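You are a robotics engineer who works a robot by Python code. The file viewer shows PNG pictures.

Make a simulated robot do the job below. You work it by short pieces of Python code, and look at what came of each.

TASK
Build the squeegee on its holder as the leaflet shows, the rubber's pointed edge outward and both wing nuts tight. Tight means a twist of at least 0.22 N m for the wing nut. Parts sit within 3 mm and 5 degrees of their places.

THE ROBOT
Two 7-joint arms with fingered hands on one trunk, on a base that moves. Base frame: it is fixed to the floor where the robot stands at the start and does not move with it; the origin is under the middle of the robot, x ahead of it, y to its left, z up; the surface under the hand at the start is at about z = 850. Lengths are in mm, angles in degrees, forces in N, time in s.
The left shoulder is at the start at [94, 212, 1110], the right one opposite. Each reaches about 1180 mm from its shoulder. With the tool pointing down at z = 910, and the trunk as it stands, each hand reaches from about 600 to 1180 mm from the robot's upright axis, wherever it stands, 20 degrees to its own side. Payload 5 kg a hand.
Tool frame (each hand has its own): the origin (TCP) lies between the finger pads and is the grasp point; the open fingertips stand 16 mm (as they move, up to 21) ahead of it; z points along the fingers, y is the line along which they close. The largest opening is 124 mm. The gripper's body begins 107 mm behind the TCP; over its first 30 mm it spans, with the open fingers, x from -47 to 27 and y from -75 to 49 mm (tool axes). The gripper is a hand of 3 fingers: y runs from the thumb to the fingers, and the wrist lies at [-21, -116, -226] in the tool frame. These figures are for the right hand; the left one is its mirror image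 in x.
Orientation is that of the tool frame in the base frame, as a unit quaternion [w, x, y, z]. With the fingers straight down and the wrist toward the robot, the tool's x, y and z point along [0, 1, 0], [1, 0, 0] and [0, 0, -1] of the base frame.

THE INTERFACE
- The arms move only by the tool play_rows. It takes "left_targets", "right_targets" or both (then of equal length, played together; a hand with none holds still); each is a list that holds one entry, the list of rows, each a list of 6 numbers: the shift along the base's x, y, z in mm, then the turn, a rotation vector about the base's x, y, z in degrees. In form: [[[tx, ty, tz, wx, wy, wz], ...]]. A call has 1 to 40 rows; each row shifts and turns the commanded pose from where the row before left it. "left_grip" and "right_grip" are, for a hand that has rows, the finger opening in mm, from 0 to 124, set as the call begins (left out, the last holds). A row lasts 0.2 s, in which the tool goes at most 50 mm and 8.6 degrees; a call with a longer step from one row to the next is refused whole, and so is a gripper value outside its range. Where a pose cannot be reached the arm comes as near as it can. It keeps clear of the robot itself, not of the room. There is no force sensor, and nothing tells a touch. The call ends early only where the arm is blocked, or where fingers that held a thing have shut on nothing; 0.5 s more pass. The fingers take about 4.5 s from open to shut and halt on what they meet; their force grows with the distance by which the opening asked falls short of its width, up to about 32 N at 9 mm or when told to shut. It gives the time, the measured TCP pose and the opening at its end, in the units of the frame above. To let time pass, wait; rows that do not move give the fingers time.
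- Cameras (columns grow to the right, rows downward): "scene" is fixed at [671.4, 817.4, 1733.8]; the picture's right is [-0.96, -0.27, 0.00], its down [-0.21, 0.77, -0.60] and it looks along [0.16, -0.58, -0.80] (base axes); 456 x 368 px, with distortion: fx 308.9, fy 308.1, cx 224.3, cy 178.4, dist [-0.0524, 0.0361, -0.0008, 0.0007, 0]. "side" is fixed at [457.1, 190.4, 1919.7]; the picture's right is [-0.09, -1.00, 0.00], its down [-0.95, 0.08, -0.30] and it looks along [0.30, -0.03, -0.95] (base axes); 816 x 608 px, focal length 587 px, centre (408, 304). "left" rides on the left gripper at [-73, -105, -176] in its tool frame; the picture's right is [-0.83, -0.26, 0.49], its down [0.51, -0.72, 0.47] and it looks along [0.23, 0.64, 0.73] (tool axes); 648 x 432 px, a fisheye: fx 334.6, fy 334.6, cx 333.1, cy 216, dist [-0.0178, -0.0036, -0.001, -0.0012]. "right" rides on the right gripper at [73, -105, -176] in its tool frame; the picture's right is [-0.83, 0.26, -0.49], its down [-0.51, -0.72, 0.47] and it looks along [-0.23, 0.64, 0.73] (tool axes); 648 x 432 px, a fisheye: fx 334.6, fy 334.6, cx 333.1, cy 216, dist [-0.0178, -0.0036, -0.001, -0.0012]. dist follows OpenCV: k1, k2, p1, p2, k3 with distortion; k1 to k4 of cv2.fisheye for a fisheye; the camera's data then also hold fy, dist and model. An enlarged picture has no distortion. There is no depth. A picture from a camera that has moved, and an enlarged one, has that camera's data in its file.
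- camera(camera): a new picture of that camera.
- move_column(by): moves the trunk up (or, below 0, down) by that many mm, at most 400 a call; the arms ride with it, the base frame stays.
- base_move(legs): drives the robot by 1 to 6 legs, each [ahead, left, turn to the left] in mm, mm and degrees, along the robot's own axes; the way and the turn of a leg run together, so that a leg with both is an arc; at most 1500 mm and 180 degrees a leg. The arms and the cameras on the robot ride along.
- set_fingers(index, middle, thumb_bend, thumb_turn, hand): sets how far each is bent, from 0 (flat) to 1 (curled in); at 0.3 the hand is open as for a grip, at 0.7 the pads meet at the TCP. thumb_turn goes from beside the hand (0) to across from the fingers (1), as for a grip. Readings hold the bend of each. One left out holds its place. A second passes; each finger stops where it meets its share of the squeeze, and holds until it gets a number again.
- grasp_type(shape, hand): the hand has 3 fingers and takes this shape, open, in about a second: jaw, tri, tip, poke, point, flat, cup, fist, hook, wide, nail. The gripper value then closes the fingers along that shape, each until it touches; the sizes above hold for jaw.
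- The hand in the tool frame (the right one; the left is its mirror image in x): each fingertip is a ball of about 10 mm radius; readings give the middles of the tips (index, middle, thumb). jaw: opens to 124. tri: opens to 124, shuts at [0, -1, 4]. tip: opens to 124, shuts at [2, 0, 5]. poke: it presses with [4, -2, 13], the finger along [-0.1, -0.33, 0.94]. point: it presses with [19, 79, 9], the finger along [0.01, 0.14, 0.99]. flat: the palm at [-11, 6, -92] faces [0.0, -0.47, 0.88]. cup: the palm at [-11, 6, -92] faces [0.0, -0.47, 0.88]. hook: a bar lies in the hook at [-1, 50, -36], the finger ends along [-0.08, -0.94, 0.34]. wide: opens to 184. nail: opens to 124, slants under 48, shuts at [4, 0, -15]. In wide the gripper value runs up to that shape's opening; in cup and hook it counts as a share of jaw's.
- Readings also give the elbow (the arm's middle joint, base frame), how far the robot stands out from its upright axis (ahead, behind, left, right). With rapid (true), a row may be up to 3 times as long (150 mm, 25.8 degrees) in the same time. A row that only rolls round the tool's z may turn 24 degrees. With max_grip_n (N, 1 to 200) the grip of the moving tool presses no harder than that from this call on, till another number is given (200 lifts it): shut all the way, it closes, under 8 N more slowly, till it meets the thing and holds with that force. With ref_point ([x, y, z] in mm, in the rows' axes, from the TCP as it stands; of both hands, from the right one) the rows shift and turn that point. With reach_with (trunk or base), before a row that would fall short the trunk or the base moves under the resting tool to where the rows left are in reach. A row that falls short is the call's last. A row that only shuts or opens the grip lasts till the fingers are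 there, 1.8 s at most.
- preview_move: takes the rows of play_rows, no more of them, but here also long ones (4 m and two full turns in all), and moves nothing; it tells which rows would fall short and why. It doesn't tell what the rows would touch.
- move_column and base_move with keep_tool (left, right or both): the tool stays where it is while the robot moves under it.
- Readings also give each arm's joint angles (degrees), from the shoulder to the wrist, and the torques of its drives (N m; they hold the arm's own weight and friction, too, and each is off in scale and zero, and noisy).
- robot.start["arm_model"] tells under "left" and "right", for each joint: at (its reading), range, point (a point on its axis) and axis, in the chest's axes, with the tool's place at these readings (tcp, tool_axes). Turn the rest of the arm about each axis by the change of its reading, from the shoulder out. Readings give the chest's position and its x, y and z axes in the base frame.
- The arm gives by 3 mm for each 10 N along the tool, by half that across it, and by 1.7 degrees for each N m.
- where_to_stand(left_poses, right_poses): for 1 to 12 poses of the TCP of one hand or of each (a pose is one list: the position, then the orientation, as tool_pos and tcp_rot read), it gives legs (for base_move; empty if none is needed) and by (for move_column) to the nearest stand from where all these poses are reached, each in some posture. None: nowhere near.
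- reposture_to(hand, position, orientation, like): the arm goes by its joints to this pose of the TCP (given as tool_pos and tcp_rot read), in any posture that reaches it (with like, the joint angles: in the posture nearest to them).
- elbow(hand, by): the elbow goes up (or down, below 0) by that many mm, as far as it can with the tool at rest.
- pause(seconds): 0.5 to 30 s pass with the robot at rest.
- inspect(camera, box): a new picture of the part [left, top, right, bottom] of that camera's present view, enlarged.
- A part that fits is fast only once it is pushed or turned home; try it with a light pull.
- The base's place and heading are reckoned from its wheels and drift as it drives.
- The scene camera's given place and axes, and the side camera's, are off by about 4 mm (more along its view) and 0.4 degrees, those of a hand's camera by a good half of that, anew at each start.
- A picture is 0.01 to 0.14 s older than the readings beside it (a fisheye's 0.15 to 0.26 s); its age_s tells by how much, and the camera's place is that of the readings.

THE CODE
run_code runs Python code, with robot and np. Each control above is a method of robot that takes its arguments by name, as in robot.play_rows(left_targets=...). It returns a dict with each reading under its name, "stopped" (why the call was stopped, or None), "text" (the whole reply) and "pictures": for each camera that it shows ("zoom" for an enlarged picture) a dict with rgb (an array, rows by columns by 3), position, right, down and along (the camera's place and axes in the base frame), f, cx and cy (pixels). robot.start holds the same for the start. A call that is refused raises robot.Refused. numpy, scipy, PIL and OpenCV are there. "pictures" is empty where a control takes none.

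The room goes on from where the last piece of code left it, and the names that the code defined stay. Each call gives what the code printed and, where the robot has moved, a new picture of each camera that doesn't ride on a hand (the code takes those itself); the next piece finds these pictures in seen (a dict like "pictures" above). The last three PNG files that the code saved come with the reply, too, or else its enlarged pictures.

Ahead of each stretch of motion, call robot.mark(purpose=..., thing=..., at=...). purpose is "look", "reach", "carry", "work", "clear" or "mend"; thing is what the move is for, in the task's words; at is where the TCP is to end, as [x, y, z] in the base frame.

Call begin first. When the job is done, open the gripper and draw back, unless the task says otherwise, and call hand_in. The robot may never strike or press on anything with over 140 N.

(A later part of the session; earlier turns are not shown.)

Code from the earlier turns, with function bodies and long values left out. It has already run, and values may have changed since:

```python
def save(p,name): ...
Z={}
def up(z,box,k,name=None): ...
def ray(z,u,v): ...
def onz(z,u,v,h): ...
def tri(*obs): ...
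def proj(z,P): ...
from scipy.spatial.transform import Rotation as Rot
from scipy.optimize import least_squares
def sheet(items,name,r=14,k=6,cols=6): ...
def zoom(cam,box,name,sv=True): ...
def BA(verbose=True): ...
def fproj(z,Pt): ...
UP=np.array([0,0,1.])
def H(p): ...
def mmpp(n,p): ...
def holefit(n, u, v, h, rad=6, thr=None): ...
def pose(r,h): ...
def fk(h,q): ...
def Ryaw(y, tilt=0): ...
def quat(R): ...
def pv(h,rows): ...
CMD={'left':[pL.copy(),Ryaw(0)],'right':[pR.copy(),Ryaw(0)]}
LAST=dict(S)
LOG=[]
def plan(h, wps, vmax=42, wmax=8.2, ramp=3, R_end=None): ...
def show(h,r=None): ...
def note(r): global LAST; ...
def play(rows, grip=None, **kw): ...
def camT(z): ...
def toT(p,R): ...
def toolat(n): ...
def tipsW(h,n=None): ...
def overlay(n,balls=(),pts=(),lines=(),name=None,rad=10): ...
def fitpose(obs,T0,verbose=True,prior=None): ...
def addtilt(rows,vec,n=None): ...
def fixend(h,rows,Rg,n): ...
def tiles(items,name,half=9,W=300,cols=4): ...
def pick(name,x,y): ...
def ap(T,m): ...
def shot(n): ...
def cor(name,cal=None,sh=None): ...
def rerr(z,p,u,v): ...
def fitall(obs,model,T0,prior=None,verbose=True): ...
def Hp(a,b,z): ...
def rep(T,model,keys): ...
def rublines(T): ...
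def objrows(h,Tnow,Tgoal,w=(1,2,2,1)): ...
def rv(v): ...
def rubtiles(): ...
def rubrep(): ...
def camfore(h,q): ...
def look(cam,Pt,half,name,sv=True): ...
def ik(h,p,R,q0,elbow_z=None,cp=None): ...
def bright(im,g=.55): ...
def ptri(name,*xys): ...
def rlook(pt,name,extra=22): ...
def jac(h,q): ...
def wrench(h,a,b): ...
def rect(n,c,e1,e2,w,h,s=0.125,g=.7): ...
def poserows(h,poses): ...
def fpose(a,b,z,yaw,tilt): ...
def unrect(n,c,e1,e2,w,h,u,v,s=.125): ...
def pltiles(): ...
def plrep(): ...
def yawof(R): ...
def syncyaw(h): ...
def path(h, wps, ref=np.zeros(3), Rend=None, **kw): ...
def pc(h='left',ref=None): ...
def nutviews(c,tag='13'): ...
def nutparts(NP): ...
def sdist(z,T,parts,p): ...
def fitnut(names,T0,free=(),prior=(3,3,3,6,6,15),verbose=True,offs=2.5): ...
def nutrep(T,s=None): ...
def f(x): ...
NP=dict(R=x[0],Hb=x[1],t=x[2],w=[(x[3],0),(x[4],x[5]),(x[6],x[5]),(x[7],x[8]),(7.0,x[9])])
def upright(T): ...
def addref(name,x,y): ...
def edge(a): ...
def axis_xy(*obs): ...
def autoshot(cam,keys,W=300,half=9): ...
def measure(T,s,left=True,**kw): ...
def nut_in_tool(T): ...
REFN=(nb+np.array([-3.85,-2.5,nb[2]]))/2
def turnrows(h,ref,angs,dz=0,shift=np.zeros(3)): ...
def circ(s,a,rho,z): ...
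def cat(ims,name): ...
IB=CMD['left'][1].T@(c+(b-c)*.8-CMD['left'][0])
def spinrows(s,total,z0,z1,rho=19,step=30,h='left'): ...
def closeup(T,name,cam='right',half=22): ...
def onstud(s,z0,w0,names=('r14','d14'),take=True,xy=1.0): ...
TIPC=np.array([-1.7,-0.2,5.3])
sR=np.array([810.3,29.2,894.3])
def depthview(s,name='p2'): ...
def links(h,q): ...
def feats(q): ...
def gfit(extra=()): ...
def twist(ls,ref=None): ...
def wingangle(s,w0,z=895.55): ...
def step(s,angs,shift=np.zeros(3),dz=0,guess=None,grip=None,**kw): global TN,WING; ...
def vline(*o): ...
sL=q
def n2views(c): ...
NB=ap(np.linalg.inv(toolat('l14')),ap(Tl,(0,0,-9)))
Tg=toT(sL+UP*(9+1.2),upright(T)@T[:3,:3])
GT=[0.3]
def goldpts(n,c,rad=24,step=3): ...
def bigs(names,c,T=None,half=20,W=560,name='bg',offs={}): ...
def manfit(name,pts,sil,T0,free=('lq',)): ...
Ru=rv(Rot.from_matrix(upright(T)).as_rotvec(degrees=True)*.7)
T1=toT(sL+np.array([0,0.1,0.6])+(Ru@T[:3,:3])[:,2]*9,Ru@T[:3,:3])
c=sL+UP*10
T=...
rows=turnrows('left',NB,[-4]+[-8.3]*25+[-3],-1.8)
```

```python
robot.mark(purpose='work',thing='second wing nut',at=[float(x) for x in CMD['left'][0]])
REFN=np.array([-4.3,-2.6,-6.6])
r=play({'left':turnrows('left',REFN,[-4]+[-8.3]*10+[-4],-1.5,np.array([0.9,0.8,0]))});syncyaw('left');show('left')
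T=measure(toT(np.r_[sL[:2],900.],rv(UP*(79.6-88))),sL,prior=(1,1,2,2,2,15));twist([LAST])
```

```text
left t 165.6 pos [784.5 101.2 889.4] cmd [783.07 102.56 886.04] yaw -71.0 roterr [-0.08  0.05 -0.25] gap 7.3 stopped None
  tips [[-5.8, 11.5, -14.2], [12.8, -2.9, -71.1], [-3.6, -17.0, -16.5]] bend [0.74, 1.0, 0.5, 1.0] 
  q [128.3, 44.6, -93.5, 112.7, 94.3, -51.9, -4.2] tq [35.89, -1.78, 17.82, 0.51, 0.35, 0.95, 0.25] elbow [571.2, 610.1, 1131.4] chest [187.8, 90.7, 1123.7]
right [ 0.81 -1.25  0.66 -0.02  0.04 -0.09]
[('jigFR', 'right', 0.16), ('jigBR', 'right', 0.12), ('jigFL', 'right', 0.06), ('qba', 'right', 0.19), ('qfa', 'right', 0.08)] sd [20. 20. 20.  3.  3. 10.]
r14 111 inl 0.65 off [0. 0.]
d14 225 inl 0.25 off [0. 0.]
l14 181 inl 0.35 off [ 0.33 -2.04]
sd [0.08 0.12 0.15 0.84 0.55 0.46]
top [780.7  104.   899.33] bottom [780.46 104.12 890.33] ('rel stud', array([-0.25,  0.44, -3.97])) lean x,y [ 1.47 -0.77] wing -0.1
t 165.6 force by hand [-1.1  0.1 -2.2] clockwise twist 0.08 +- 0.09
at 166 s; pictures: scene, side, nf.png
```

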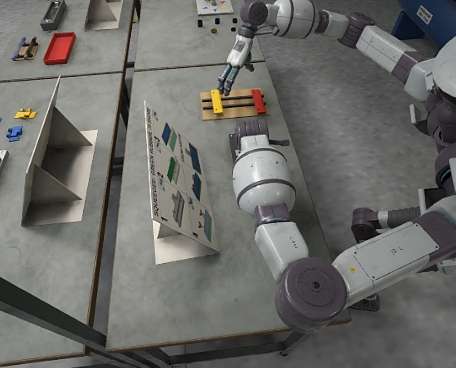

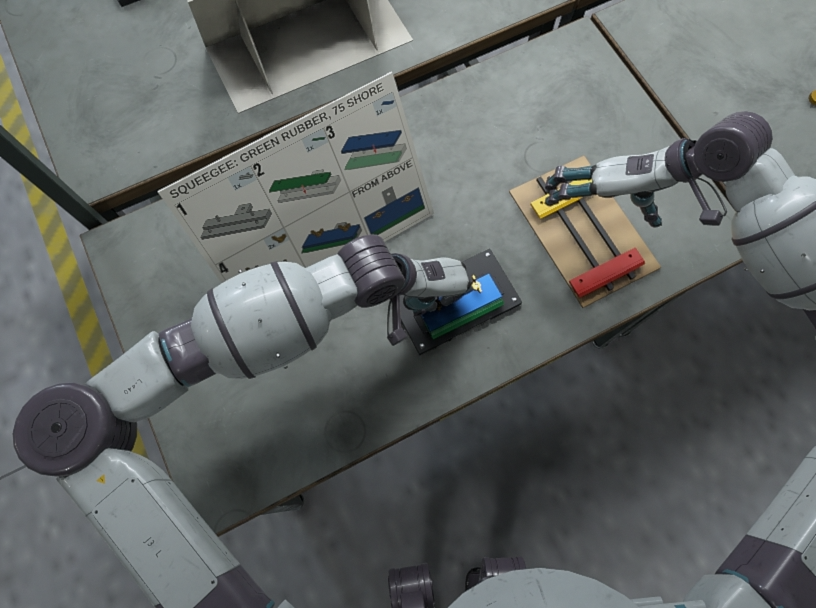

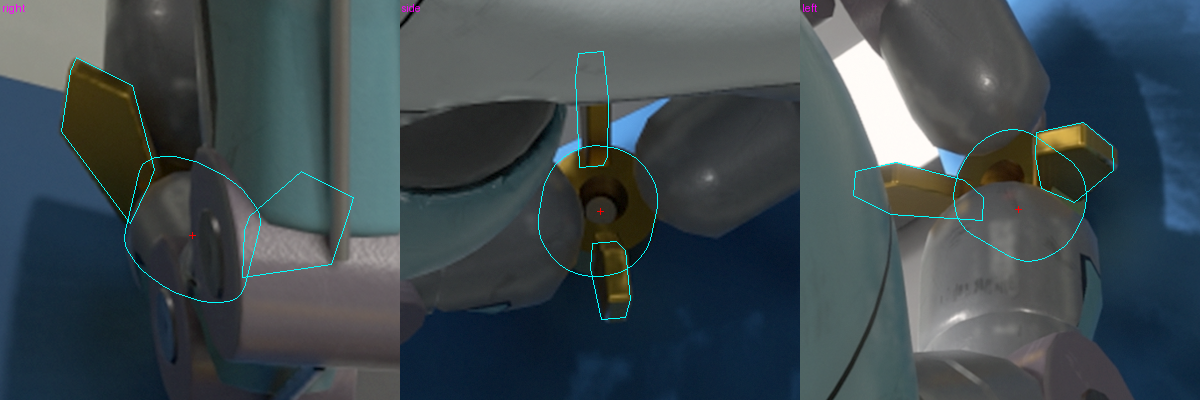

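```python
rows=turnrows('left',REFN,[-4]+[-8.25]*14+[-3.5],-1.0,np.array([0.7,0.,0]));t=pv('left',rows);print(t[:200])
if t.startswith('every'):
    r=play({'left':rows});syncyaw('left');show('left')
    T=measure(toT(np.r_[sL[:2],899.2],rv(UP*(-113))),sL,prior=(1,1,2,2,2,20));twist([LAST]);depthview(sL)
```

```text
every row is in reach
left fingertips at the last pose, as now bent (base frame): [[766.0, 108.0, 899.0], [775.0, 86.0, 956.0], [794.0, 99.0, 902.0]]
left t 169.2 pos [776.4  99.2 888.2] cmd [775.42  99.97 885.04] yaw -194.0 roterr [-0.36 -0.08 -0.39] gap 9.0 stopped None
  tips [[-5.6, 11.6, -14.7], [12.8, -2.9, -71.1], [-3.7, -17.2, -17.2]] bend [0.74, 1.0, 0.5, 1.0] 
  q [132.1, 20.4, -99.7, 86.3, 125.6, -105.8, -127.1] tq [40.51, -0.52, 14.53, -0.73, 0.71, -0.95, 0.36] elbow [662.6, 432.8, 1162.5] chest [187.3, 90.7, 1123.3]
right [ 0.98 -0.46  0.65  0.    0.01 -0.05]
[('jigFR', 'right', 0.18), ('jigBR', 'right', 0.12), ('jigFL', 'right', 0.06), ('qba', 'right', 0.21), ('qfa', 'right', 0.1)] sd [20. 20. 20.  3.  3. 10.]
r14 185 inl 0.56 off [0. 0.]
l14 175 inl 0.38 off [-2.39  0.28]
sd [0.12 0.83 0.54 0.53 0.72 0.38]
top [780.54 103.22 899.77] bottom [780.52 103.07 890.77] ('rel stud', array([-0.19, -0.61, -3.53])) lean x,y [0.14 0.92] wing -121.6
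t 169.2 force by hand [-2.8  2.1 -5.4] clockwise twist -0.00 +- 0.07
right slope -0.6524426434989616
scene slope -1.1599553692739122
at 169 s; pictures: scene, side, nf.png, p2.png
```

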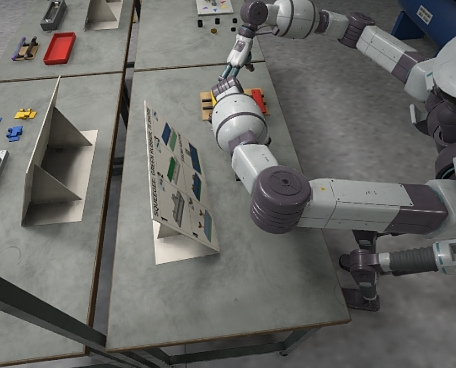

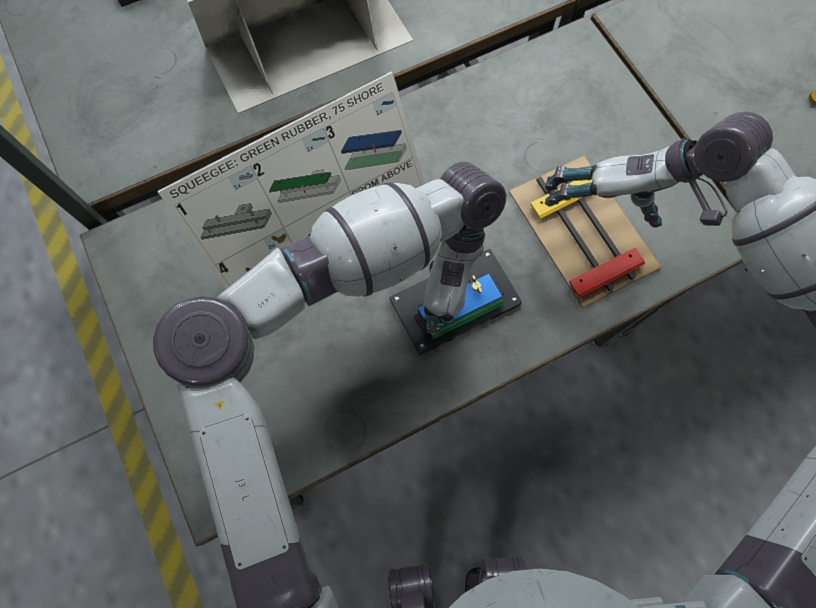

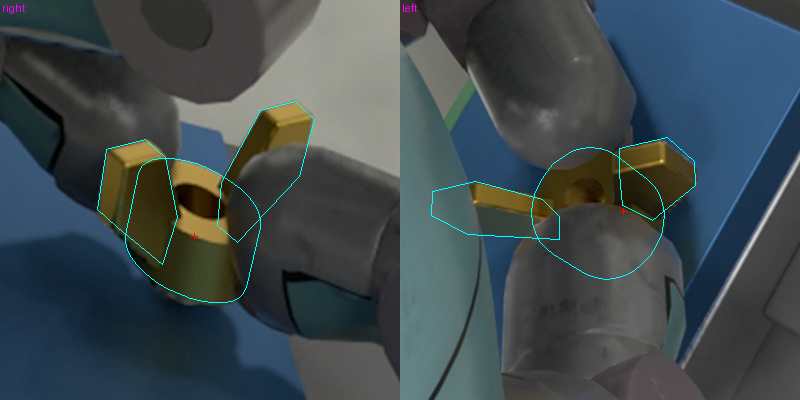

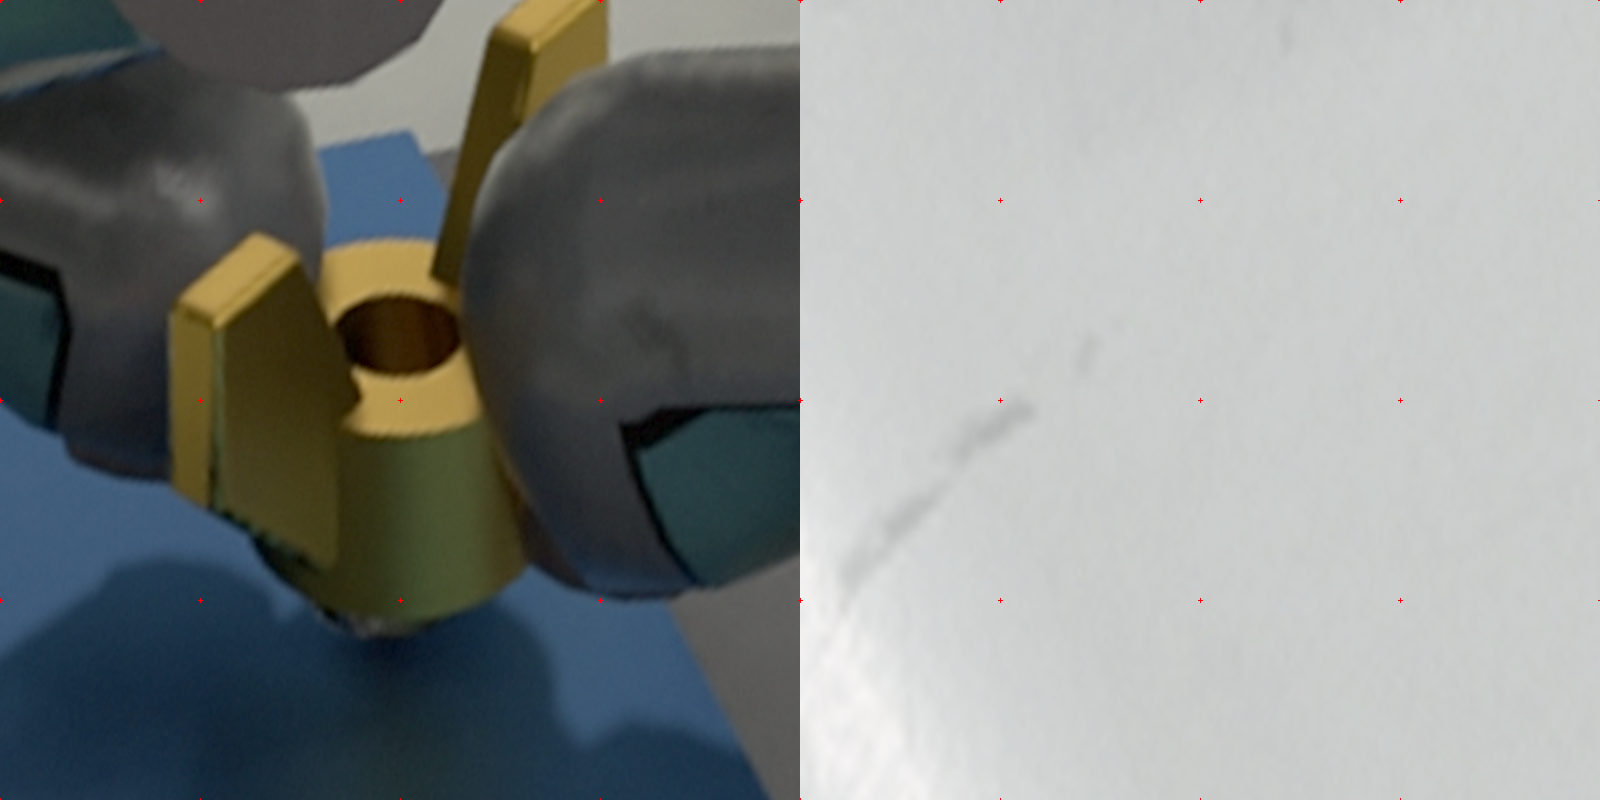

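```python
print([(l['time'],l['left_fingertips']) for l in LOG if l.get('left_shape')=='poke'][-3:])
robot.mark(purpose='clear',thing='second wing nut',at=[float(sL[0]),float(sL[1]),935.])
rows=[[0,0,1.0,0,0,0],[0,0,1.0,0,0,0],[0,0,0.5,0,0,0],[0,0,0.5,0,0,0],[0,0,1,0,0,0],[0,0,3,0,0,0],[0,0,8,0,0,0]]
sv_=[CMD['left'][0].copy(),CMD['left'][1].copy()];CMD['left'][0]=CMD['left'][0]+UP*15
YS=-20;W2=-121.6
tgt=circ(sL,W2+70,19,931)
c0=pc('left',IB)
rows2=path('left',[(c0+UP*22,-186),(np.r_[c0[:2],931],-160),(tgt,YS)],ref=IB,Rend=Ryaw(YS),vmax=14,ramp=2)
CMD['left']=sv_;rows+=rows2;print(np.array(rows).round(1));t=pv('left',rows);print(t[:200])
if t.startswith('every'):
    r=play({'left':rows},grip={'left':28},max_grip_n=30);syncyaw('left');show('left')
    T=onstud(sL,899.3,W2,names=('r14','d14','s14'))
```

```text
[(115.7, [[-5.7, -1.5, 3.1], [13.4, -4.1, -56.7], [-8.7, -4.5, -50.0]]), (117.8, [[-4.4, 3.4, 4.0], [13.4, -4.1, -56.7], [-8.7, -4.5, -50.0]]), (119.3, [[-4.5, 0.9, 4.8], [13.4, -4.1, -56.7], [-8.7, -4.5, -50.0]])]
[[ 0.   0.   1.   0.   0.   0. ]
 [ 0.   0.   1.   0.   0.   0. ]
 [ 0.   0.   0.5  0.   0.   0. ]
 [ 0.   0.   0.5  0.   0.   0. ]
 [ 0.   0.   1.   0.   0.   0. ]
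 [ 0.   0.   3.   0.   0.   0. ]
 [ 0.   0.   8.   0.   0.   0. ]
 [ 0.1 -0.   6.9  0.   0.   1.8]
 [ 0.4  0.  13.9  0.   0.   5.3]
 [ 0.7  0.1  7.7 -0.   0.   8.1]
 [ 0.6  0.2  4.7 -0.   0.   8.1]
 [ 0.6  0.3  2.3 -0.   0.   8.1]
 [ 0.6  0.3  0.2 -0.   0.   8.1]
 [ 0.7  0.3 -0.  -0.   0.   8.1]
 [ 0.7  0.2 -0.  -0.   0.   8.1]
 [ 0.8  0.2 -0.  -0.   0.   8.1]
 [ 0.8  0.1 -0.  -0.   0.   8.1]
 [ 0.8  0.  -0.  -0.   0.   8.1]
 [ 0.8 -0.  -0.  -0.1  0.   8.1]
 [ 0.9 -0.1 -0.  -0.1  0.   8.1]
 [ 0.9 -0.3 -0.  -0.   0.   8.1]
 [ 0.9 -0.4 -0.  -0.  -0.   8.1]
 [ 0.9 -0.5 -0.  -0.  -0.   8.1]
 [ 0.9 -0.6 -0.  -0.  -0.   8.1]
 [ 0.9 -0.8 -0.  -0.  -0.   8.1]
 [ 1.  -1.  -0.  -0.  -0.   8.1]
 [ 1.  -1.1 -0.  -0.  -0.   8.1]
 [ 1.  -1.3 -0.  -0.  -0.   8.1]
 [ 1.1 -1.4 -0.  -0.  -0.   8.1]
 [ 0.6 -0.8  0.   0.   0.   4.1]]
every row is in reach
left fingertips at the last pose, as now bent (base frame): [[803.0, 83.0, 951.0], [796.0, 106.0, 1007.0], [777.0, 96.0, 953.0]]
left t 175.8 pos [794.1  93.2 936.5] cmd [793.13  93.45 935.75] yaw -20.0 roterr [ 0.16 -0.03 -0.2 ] gap 28.0 stopped None
  tips [[-4.6, 23.9, -14.1], [12.9, -4.7, -56.3], [-3.2, -24.9, -16.8]] bend [0.71, 0.93, 0.5, 1.0] 
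  q [149.4, 37.8, -111.2, 121.7, 67.3, -59.7, 72.8] tq [36.29, -3.88, 16.76, -4.18, -1.1, 0.56, 0.26] elbow [571.3, 566.2, 1263.3] chest [187.6, 89.4, 1121.8]
right [ 1.16 -1.5   0.97 -0.05  0.06 -0.11]
[('jigFR', 'right', 0.11), ('jigBR', 'right', 0.05), ('jigFL', 'right', 0.07)] sd [20. 20. 20.  3.  3. 10.]
top [780.55 103.76 899.55] bottom [780.55 103.76 890.55] ('rel stud', array([-0.16,  0.09, -3.75])) lean x,y [0.   0.01] wing -121.4
at 176 s; pictures: scene, side, nf.png
```

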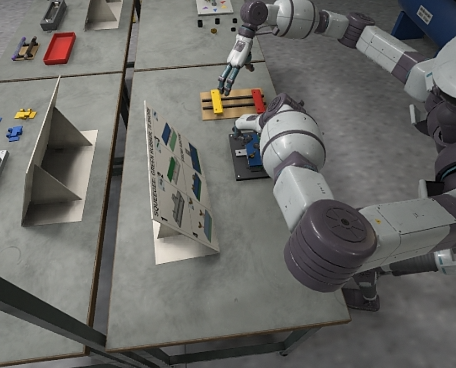

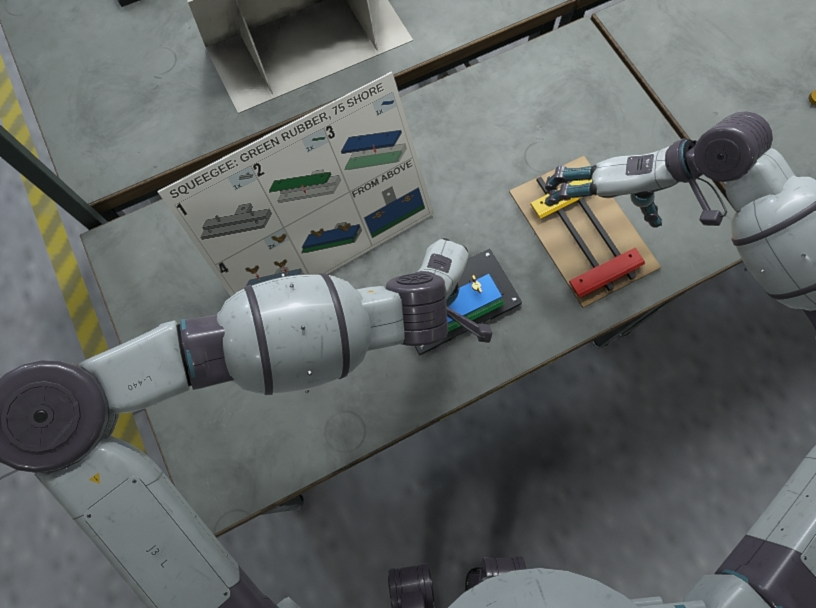

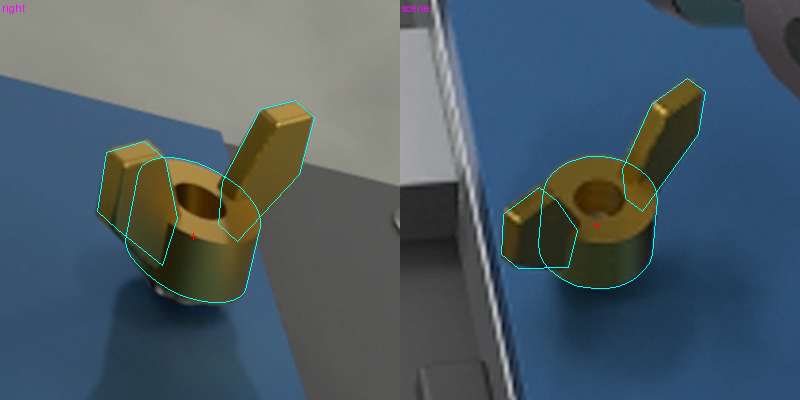

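```python
sL=np.r_[T[:2,3],894.3]
robot.mark(purpose='reach',thing='second wing nut',at=[float(x) for x in circ(sL,-51,19,904)-CMD['left'][1]@IB])
note(robot.grasp_type(shape='poke',hand='left'));show('left')
def fingerview(c,idx=(0,)):
    autoshot('right',['jigFR','jigBR','jigFL']);look('right',c,45,'r14',0);look('scene',c,50,'s14',0)
    b=[CMD['left'][0]+CMD['left'][1]@np.array(LAST['left_fingertips'][i]) for i in idx]
    cat([bright(overlay('r14',b,[sL]),.8),bright(overlay('s14',b,[sL]),.8).resize((803,648))],'a');print(b,mmpp('r14',c),mmpp('s14',c)*Z['s14']['rgb'].shape[1]/803)
fingerview(sL+UP*25)
```

```text
left t 177.4 pos [794.5  93.4 936.3] cmd [793.13  93.45 935.75] yaw -20.0 roterr [ 0.16 -0.03 -0.36] gap 0.0 stopped None
  tips [[-3.1, 7.7, 5.8], [13.6, -4.4, -52.3], [-15.1, 0.1, -45.5]] bend [0.67, 0.9, 1.0, 0.92] 
  q [149.4, 37.7, -111.2, 121.6, 67.3, -59.7, 72.6] tq [36.19, -3.83, 17.21, -4.51, -0.91, 0.6, 0.34] elbow [573.4, 566.8, 1264.1] chest [187.8, 89.6, 1121.8]
right [ 0.83 -1.02  0.25 -0.06  0.06 -0.09]
[('jigFR', 'right', 0.08), ('jigBR', 'right', 0.05), ('jigFL', 'right', 0.06)] sd [20. 20. 20.  3.  3. 10.]
[array([799.3 ,  87.9 , 929.95])] 0.19185469356547086 0.1294921467829591
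at 177 s; pictures: scene, side, a.png
```

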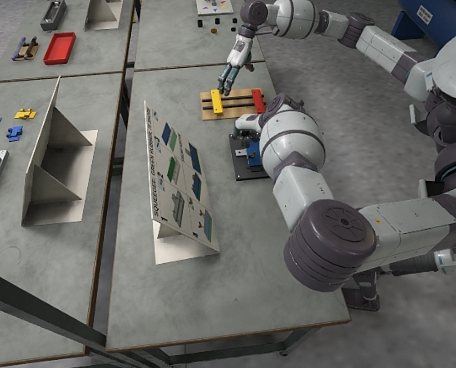

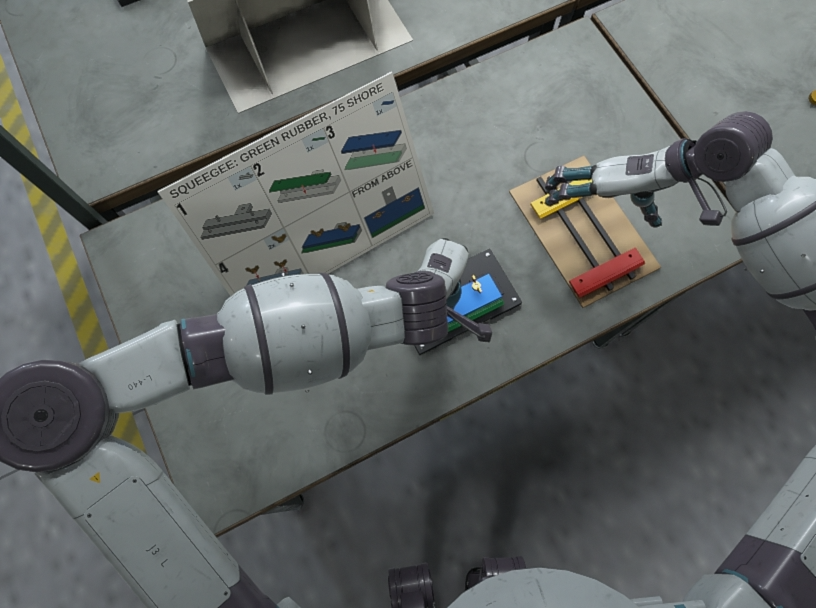

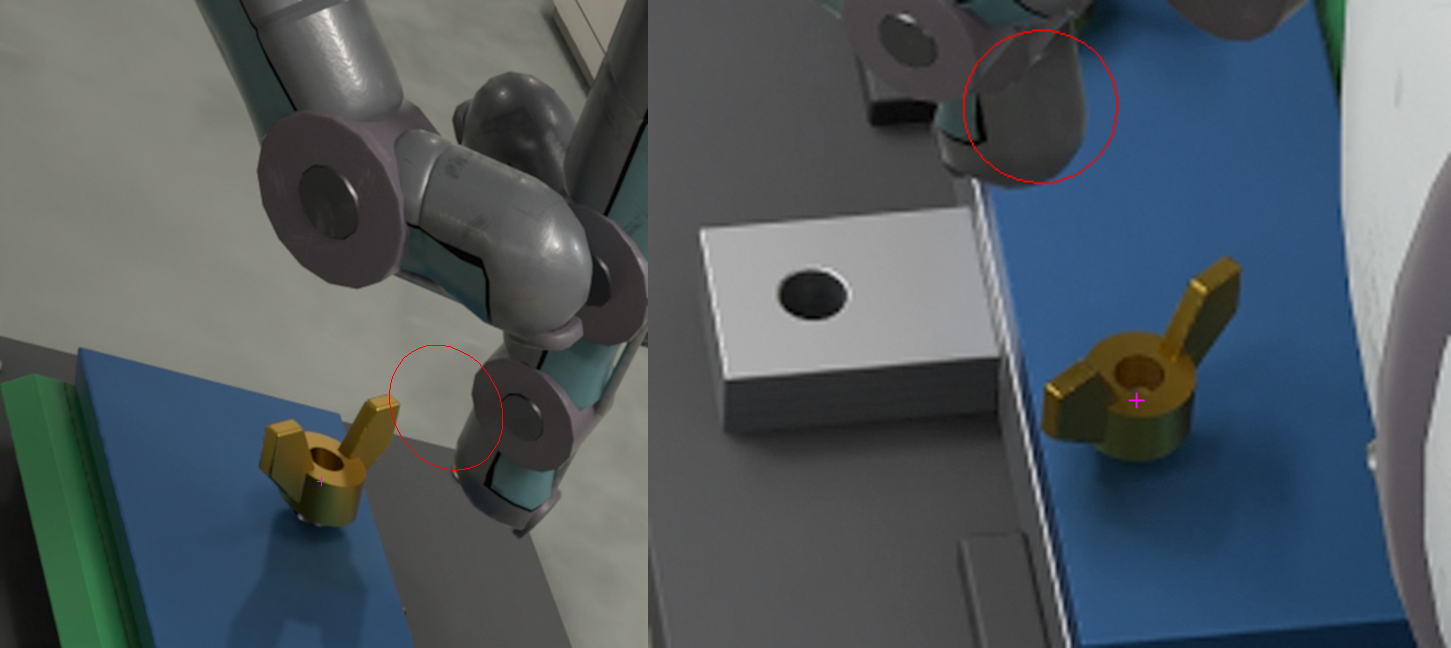

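```python
sLc=sL+np.array([-2.2,-1.0,0])
d=circ(sLc,-48,21,903.5)-pc('left',IB)
r=play({'left':[[*(d*w),0,0,0] for w in(.12,.25,.28,.23,.12)]});show('left')
fingerview(sL+UP*12)
```

```text
left t 178.8 pos [794.3  90.3 908.6] cmd [793.01  91.82 908.25] yaw -20.0 roterr [ 0.25  0.04 -0.36] gap 0.0 stopped None
  tips [[-5.3, 1.2, 3.7], [13.4, -4.7, -56.6], [-9.3, -4.3, -49.9]] bend [0.7, 0.93, 1.0, 1.0] 
  q [146.8, 37.3, -111.7, 121.9, 63.8, -59.5, 74.5] tq [35.96, -4.02, 17.34, -2.8, -1.08, 0.65, 0.36] elbow [584.3, 566.6, 1248.3] chest [187.9, 89.6, 1121.8]
right [ 0.84 -1.13  0.35 -0.05  0.06 -0.1 ]
[('jigFR', 'right', 0.08), ('jigBR', 'right', 0.05), ('jigFL', 'right', 0.06)] sd [20. 20. 20.  3.  3. 10.]
[array([792.33,  86.43, 904.55])] 0.18585376688143007 0.13075736364108106
at 179 s; pictures: scene, side, a.png
```

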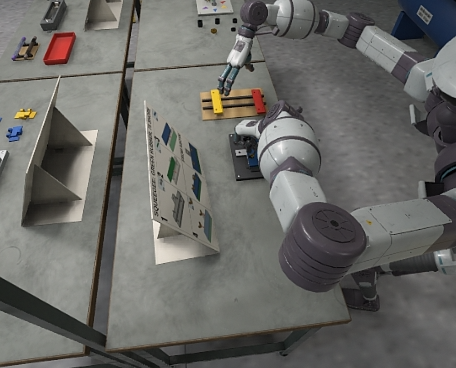

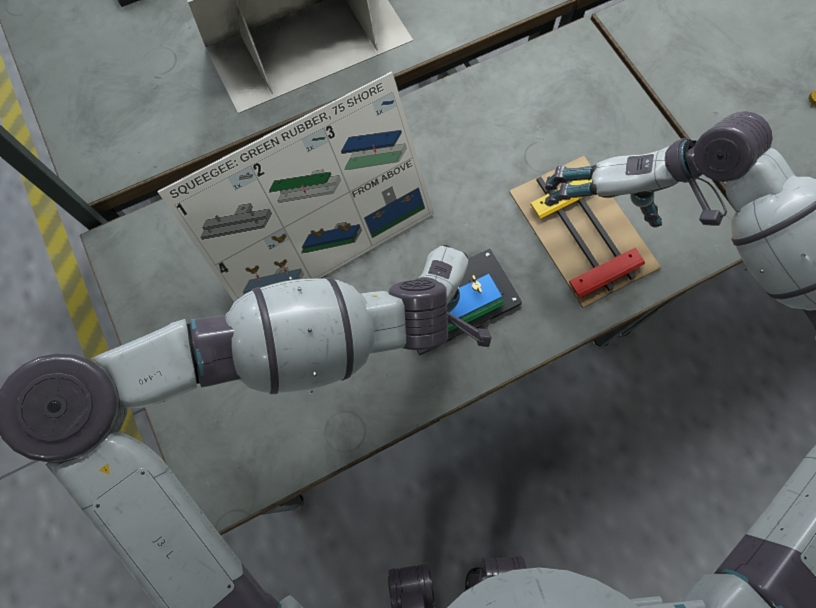

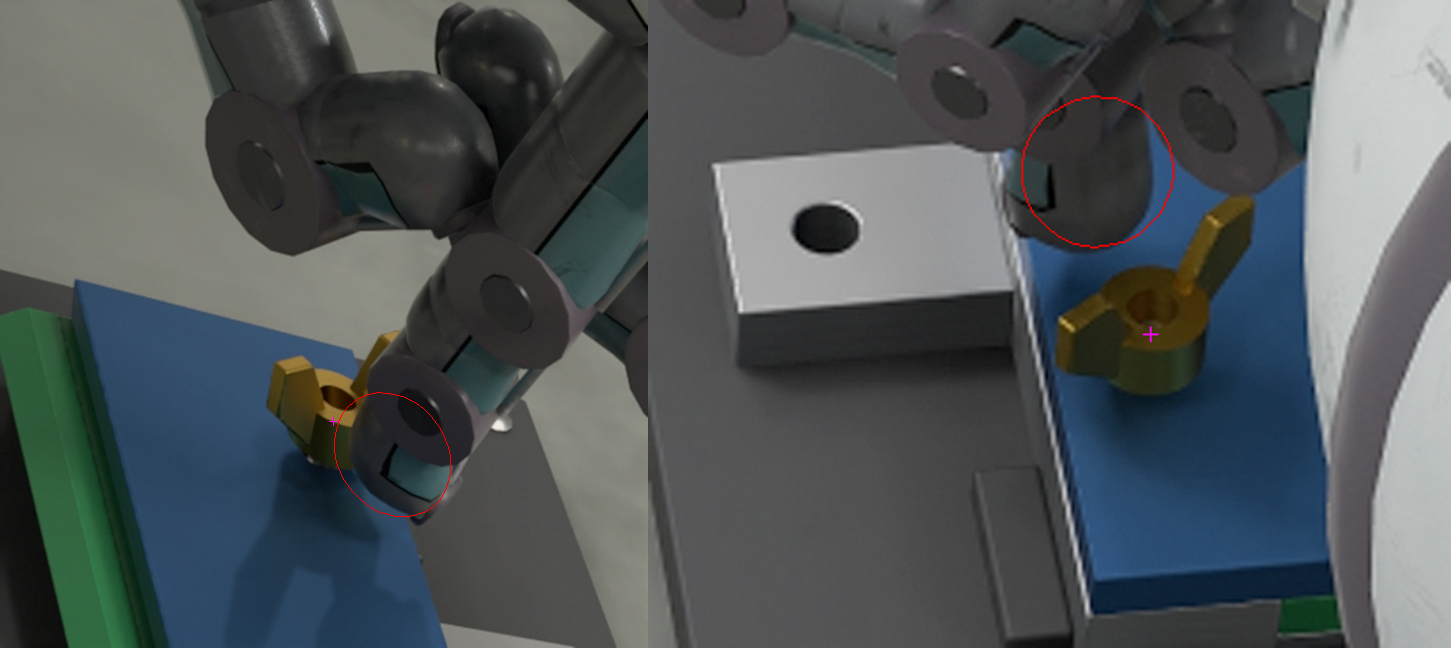

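```python
sLc=sL+np.array([-2.4,0.0,0])
robot.mark(purpose='work',thing='second wing nut',at=[float(x) for x in circ(sL,-140,19,900.3)-CMD['left'][1]@IB])
rows=spinrows(sLc,1170,903.5,900.3);print(len(rows))
r=play({'left':rows});show('left')
d=pc('left',IB)-sLc;fa=np.degrees(np.arctan2(d[1],d[0]))
T=onstud(sL,896.4,fa-35,names=('r14','d14','s14'));depthview(sL)
```

```text
finger angle -49.362936488998905 -> -1219.362936488999
40
left t 187.2 pos [766.   93.3 905.5] cmd [764.34  96.05 905.05] yaw -20.0 roterr [ 0.13 -0.19 -0.62] gap 0.0 stopped None
  tips [[-4.4, 3.3, 5.0], [13.4, -4.7, -56.6], [-9.5, -3.7, -49.9]] bend [0.68, 0.93, 1.0, 1.0] 
  q [147.9, 38.4, -112.5, 126.0, 62.3, -60.4, 77.6] tq [35.1, -2.45, 15.38, -2.75, -0.62, -0.15, 0.05] elbow [575.9, 571.3, 1248.2] chest [188.9, 89.2, 1120.4]
right [ 0.81 -1.32  0.14 -0.05  0.06 -0.09]
[('jigFR', 'right', 0.09), ('jigBR', 'right', 0.06), ('jigFL', 'right', 0.06)] sd [20. 20. 20.  3.  3. 10.]
top [779.58 103.13 896.58] bottom [779.58 103.13 887.58] ('rel stud', array([-0.97, -0.64, -6.72])) lean x,y [-0.01  0.01] wing -162.7
right slope -0.6530833522856613
scene slope -1.1601333022303135
at 187 s; pictures: scene, side, nf.png, p2.png
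```

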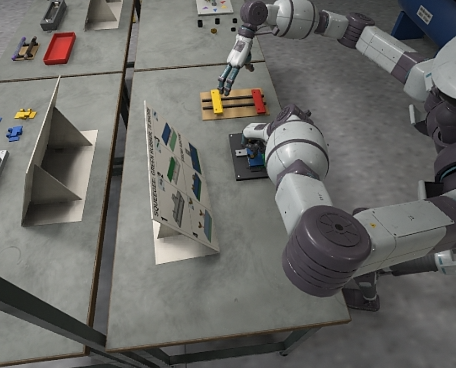

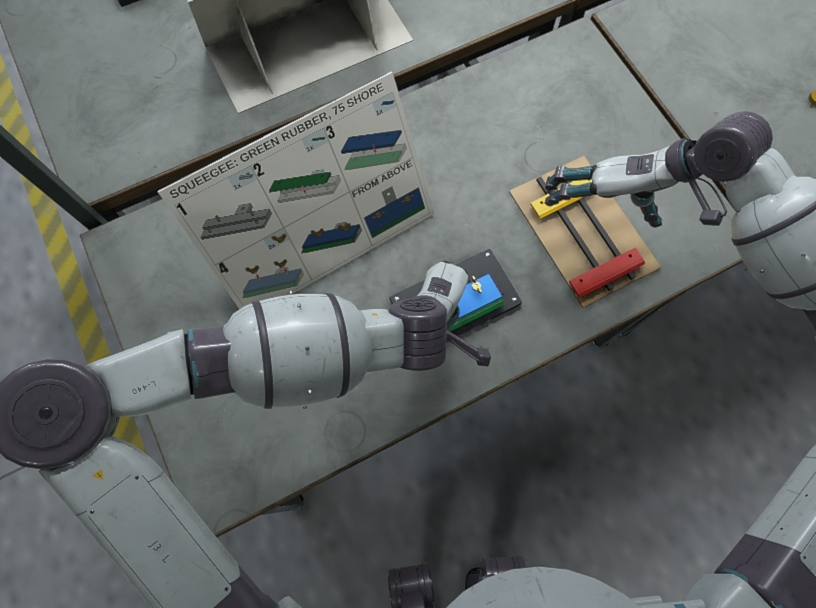

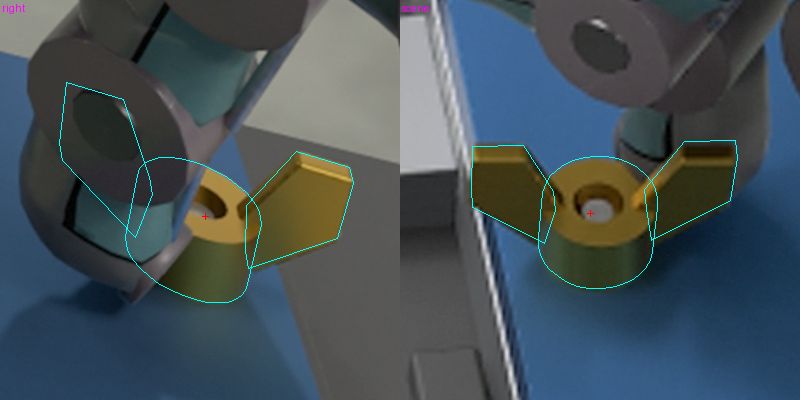

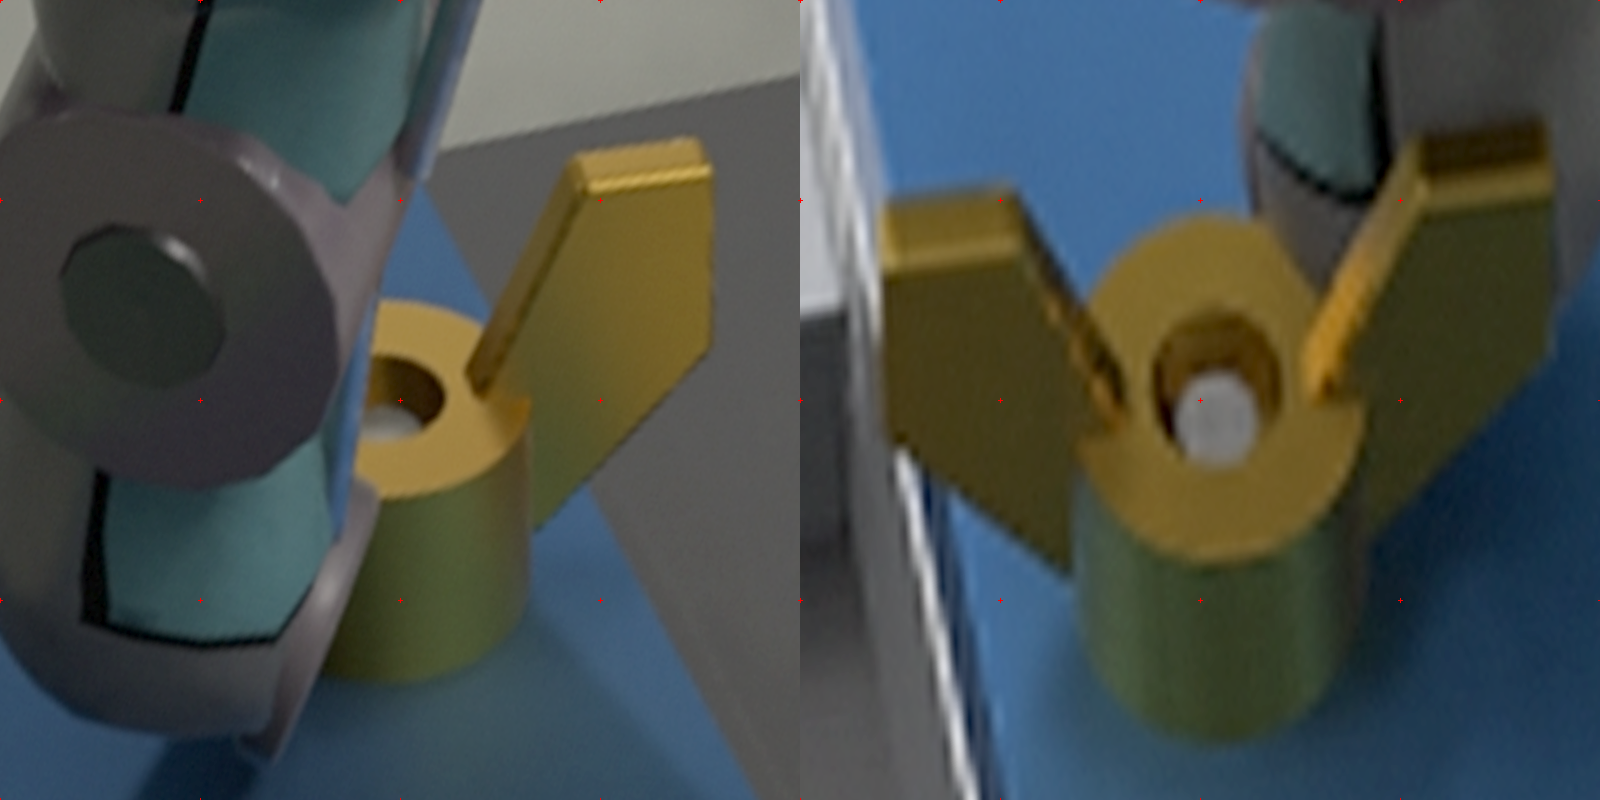

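```python
sL=np.r_[T[:2,3],894.3];W2=-162.7
TR=onstud(sR,895.6,18,names=('r14','d14','s14'));sRn=np.r_[TR[:2,3],894.3]
ims=[]
for s in(sL,sRn):
    a=np.r_[s[:2],896.];look('right',a,16,'cu',0);d=a-cor('cu')['position'];e=np.array([d[1],-d[0],0]);e/=np.linalg.norm(e);print('slope',d[2]/np.hypot(*d[:2]))
    ims.append(rect('cu',a,e,UP,10,10,s=.025))
cat(ims,'p2')
```

```text
right [ 0.81 -1.32  0.15 -0.05  0.06 -0.09]
[('jigFR', 'right', 0.09), ('jigBR', 'right', 0.06), ('jigFL', 'right', 0.06)] sd [20. 20. 20.  3.  3. 10.]
top [810.04  29.09 896.39] bottom [810.04  29.09 887.39] ('rel stud', array([-0.26, -0.11, -6.91])) lean x,y [-0.    0.01] wing 19.8
slope -0.6540823962841321
slope -0.8156484622798128
at 187 s; pictures: nf.png, p2.png
```

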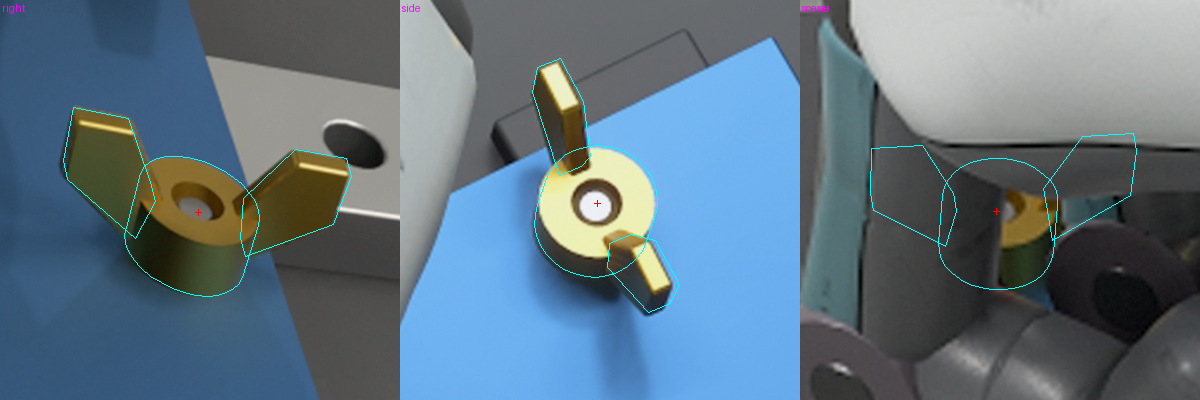

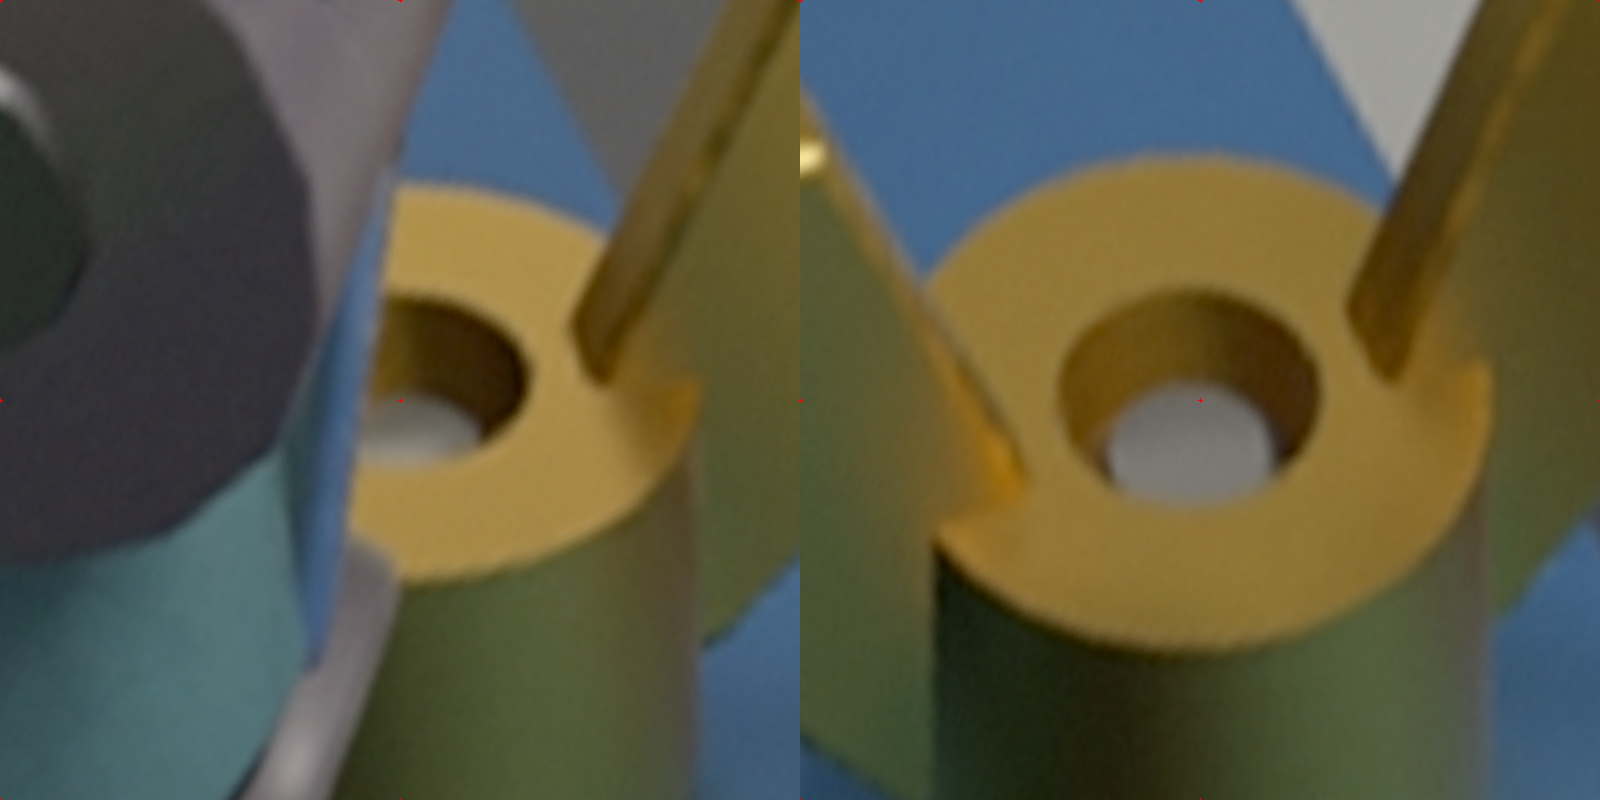

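```python
sLc=sL+np.array([-2.0,0.3,0])
rows=spinrows(sLc,42,900.3,900.2,step=21)
r=play({'left':rows})
robot.mark(purpose='reach',thing='second wing nut',at=[float(sL[0]),float(sL[1]),906.3])
c0=pc('left',IB)
rows=path('left',[(circ(sLc,-172,21,c0[2]+10),-20),(circ(sLc,-172,17,924),-8),(np.r_[sLc[:2],929]+Ryaw(38)@(IB-TIPC),38)],ref=IB,Rend=Ryaw(38),vmax=14,ramp=2)
t=pv('left',rows);print(len(rows),t[:100])
r=play({'left':rows});syncyaw('left')
note(robot.grasp_type(shape='tip',hand='left'));show('left')
T=onstud(sL,896.2,-203,names=('r14','d14','s14'));depthview(sL)
```

```text
finger angle -139.0051393447101 -> -181.0051393447101
9 every row is in reach
left fingertips at the last pose, as now bent (base frame): [[783.0, 103.0, 92
left t 191.7 pos [778.  103.6 932.9] cmd [776.69 104.89 934.3 ] yaw 38.0 roterr [-0.31  0.15 -0.36] gap 116.7 stopped None
  tips [[-0.2, 69.0, 4.1], [13.4, -4.7, -56.6], [0.4, -69.2, 3.7]] bend [0.31, 0.93, 0.32, 0.97] 
  q [149.9, 24.8, -110.3, 118.3, 76.7, -94.1, 128.3] tq [37.6, -0.76, 15.4, -4.53, -1.16, -0.48, 0.22] elbow [619.2, 469.0, 1287.2] chest [188.3, 90.6, 1121.0]
right [ 0.75 -0.57  0.29  0.03  0.05  0.02]
[('jigFR', 'right', 0.01), ('jigBR', 'right', 0.0)] sd [20. 20. 20.  3.  3. 10.]
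top [779.74 103.54 896.74] bottom [779.74 103.54 887.74] ('rel stud', array([ 0.16,  0.41, -6.56])) lean x,y [-0.01  0.02] wing 137.4
right slope -0.6528724435158422
scene slope -1.1593446990769305
at 201 s; pictures: scene, side, nf.png, p2.png
```

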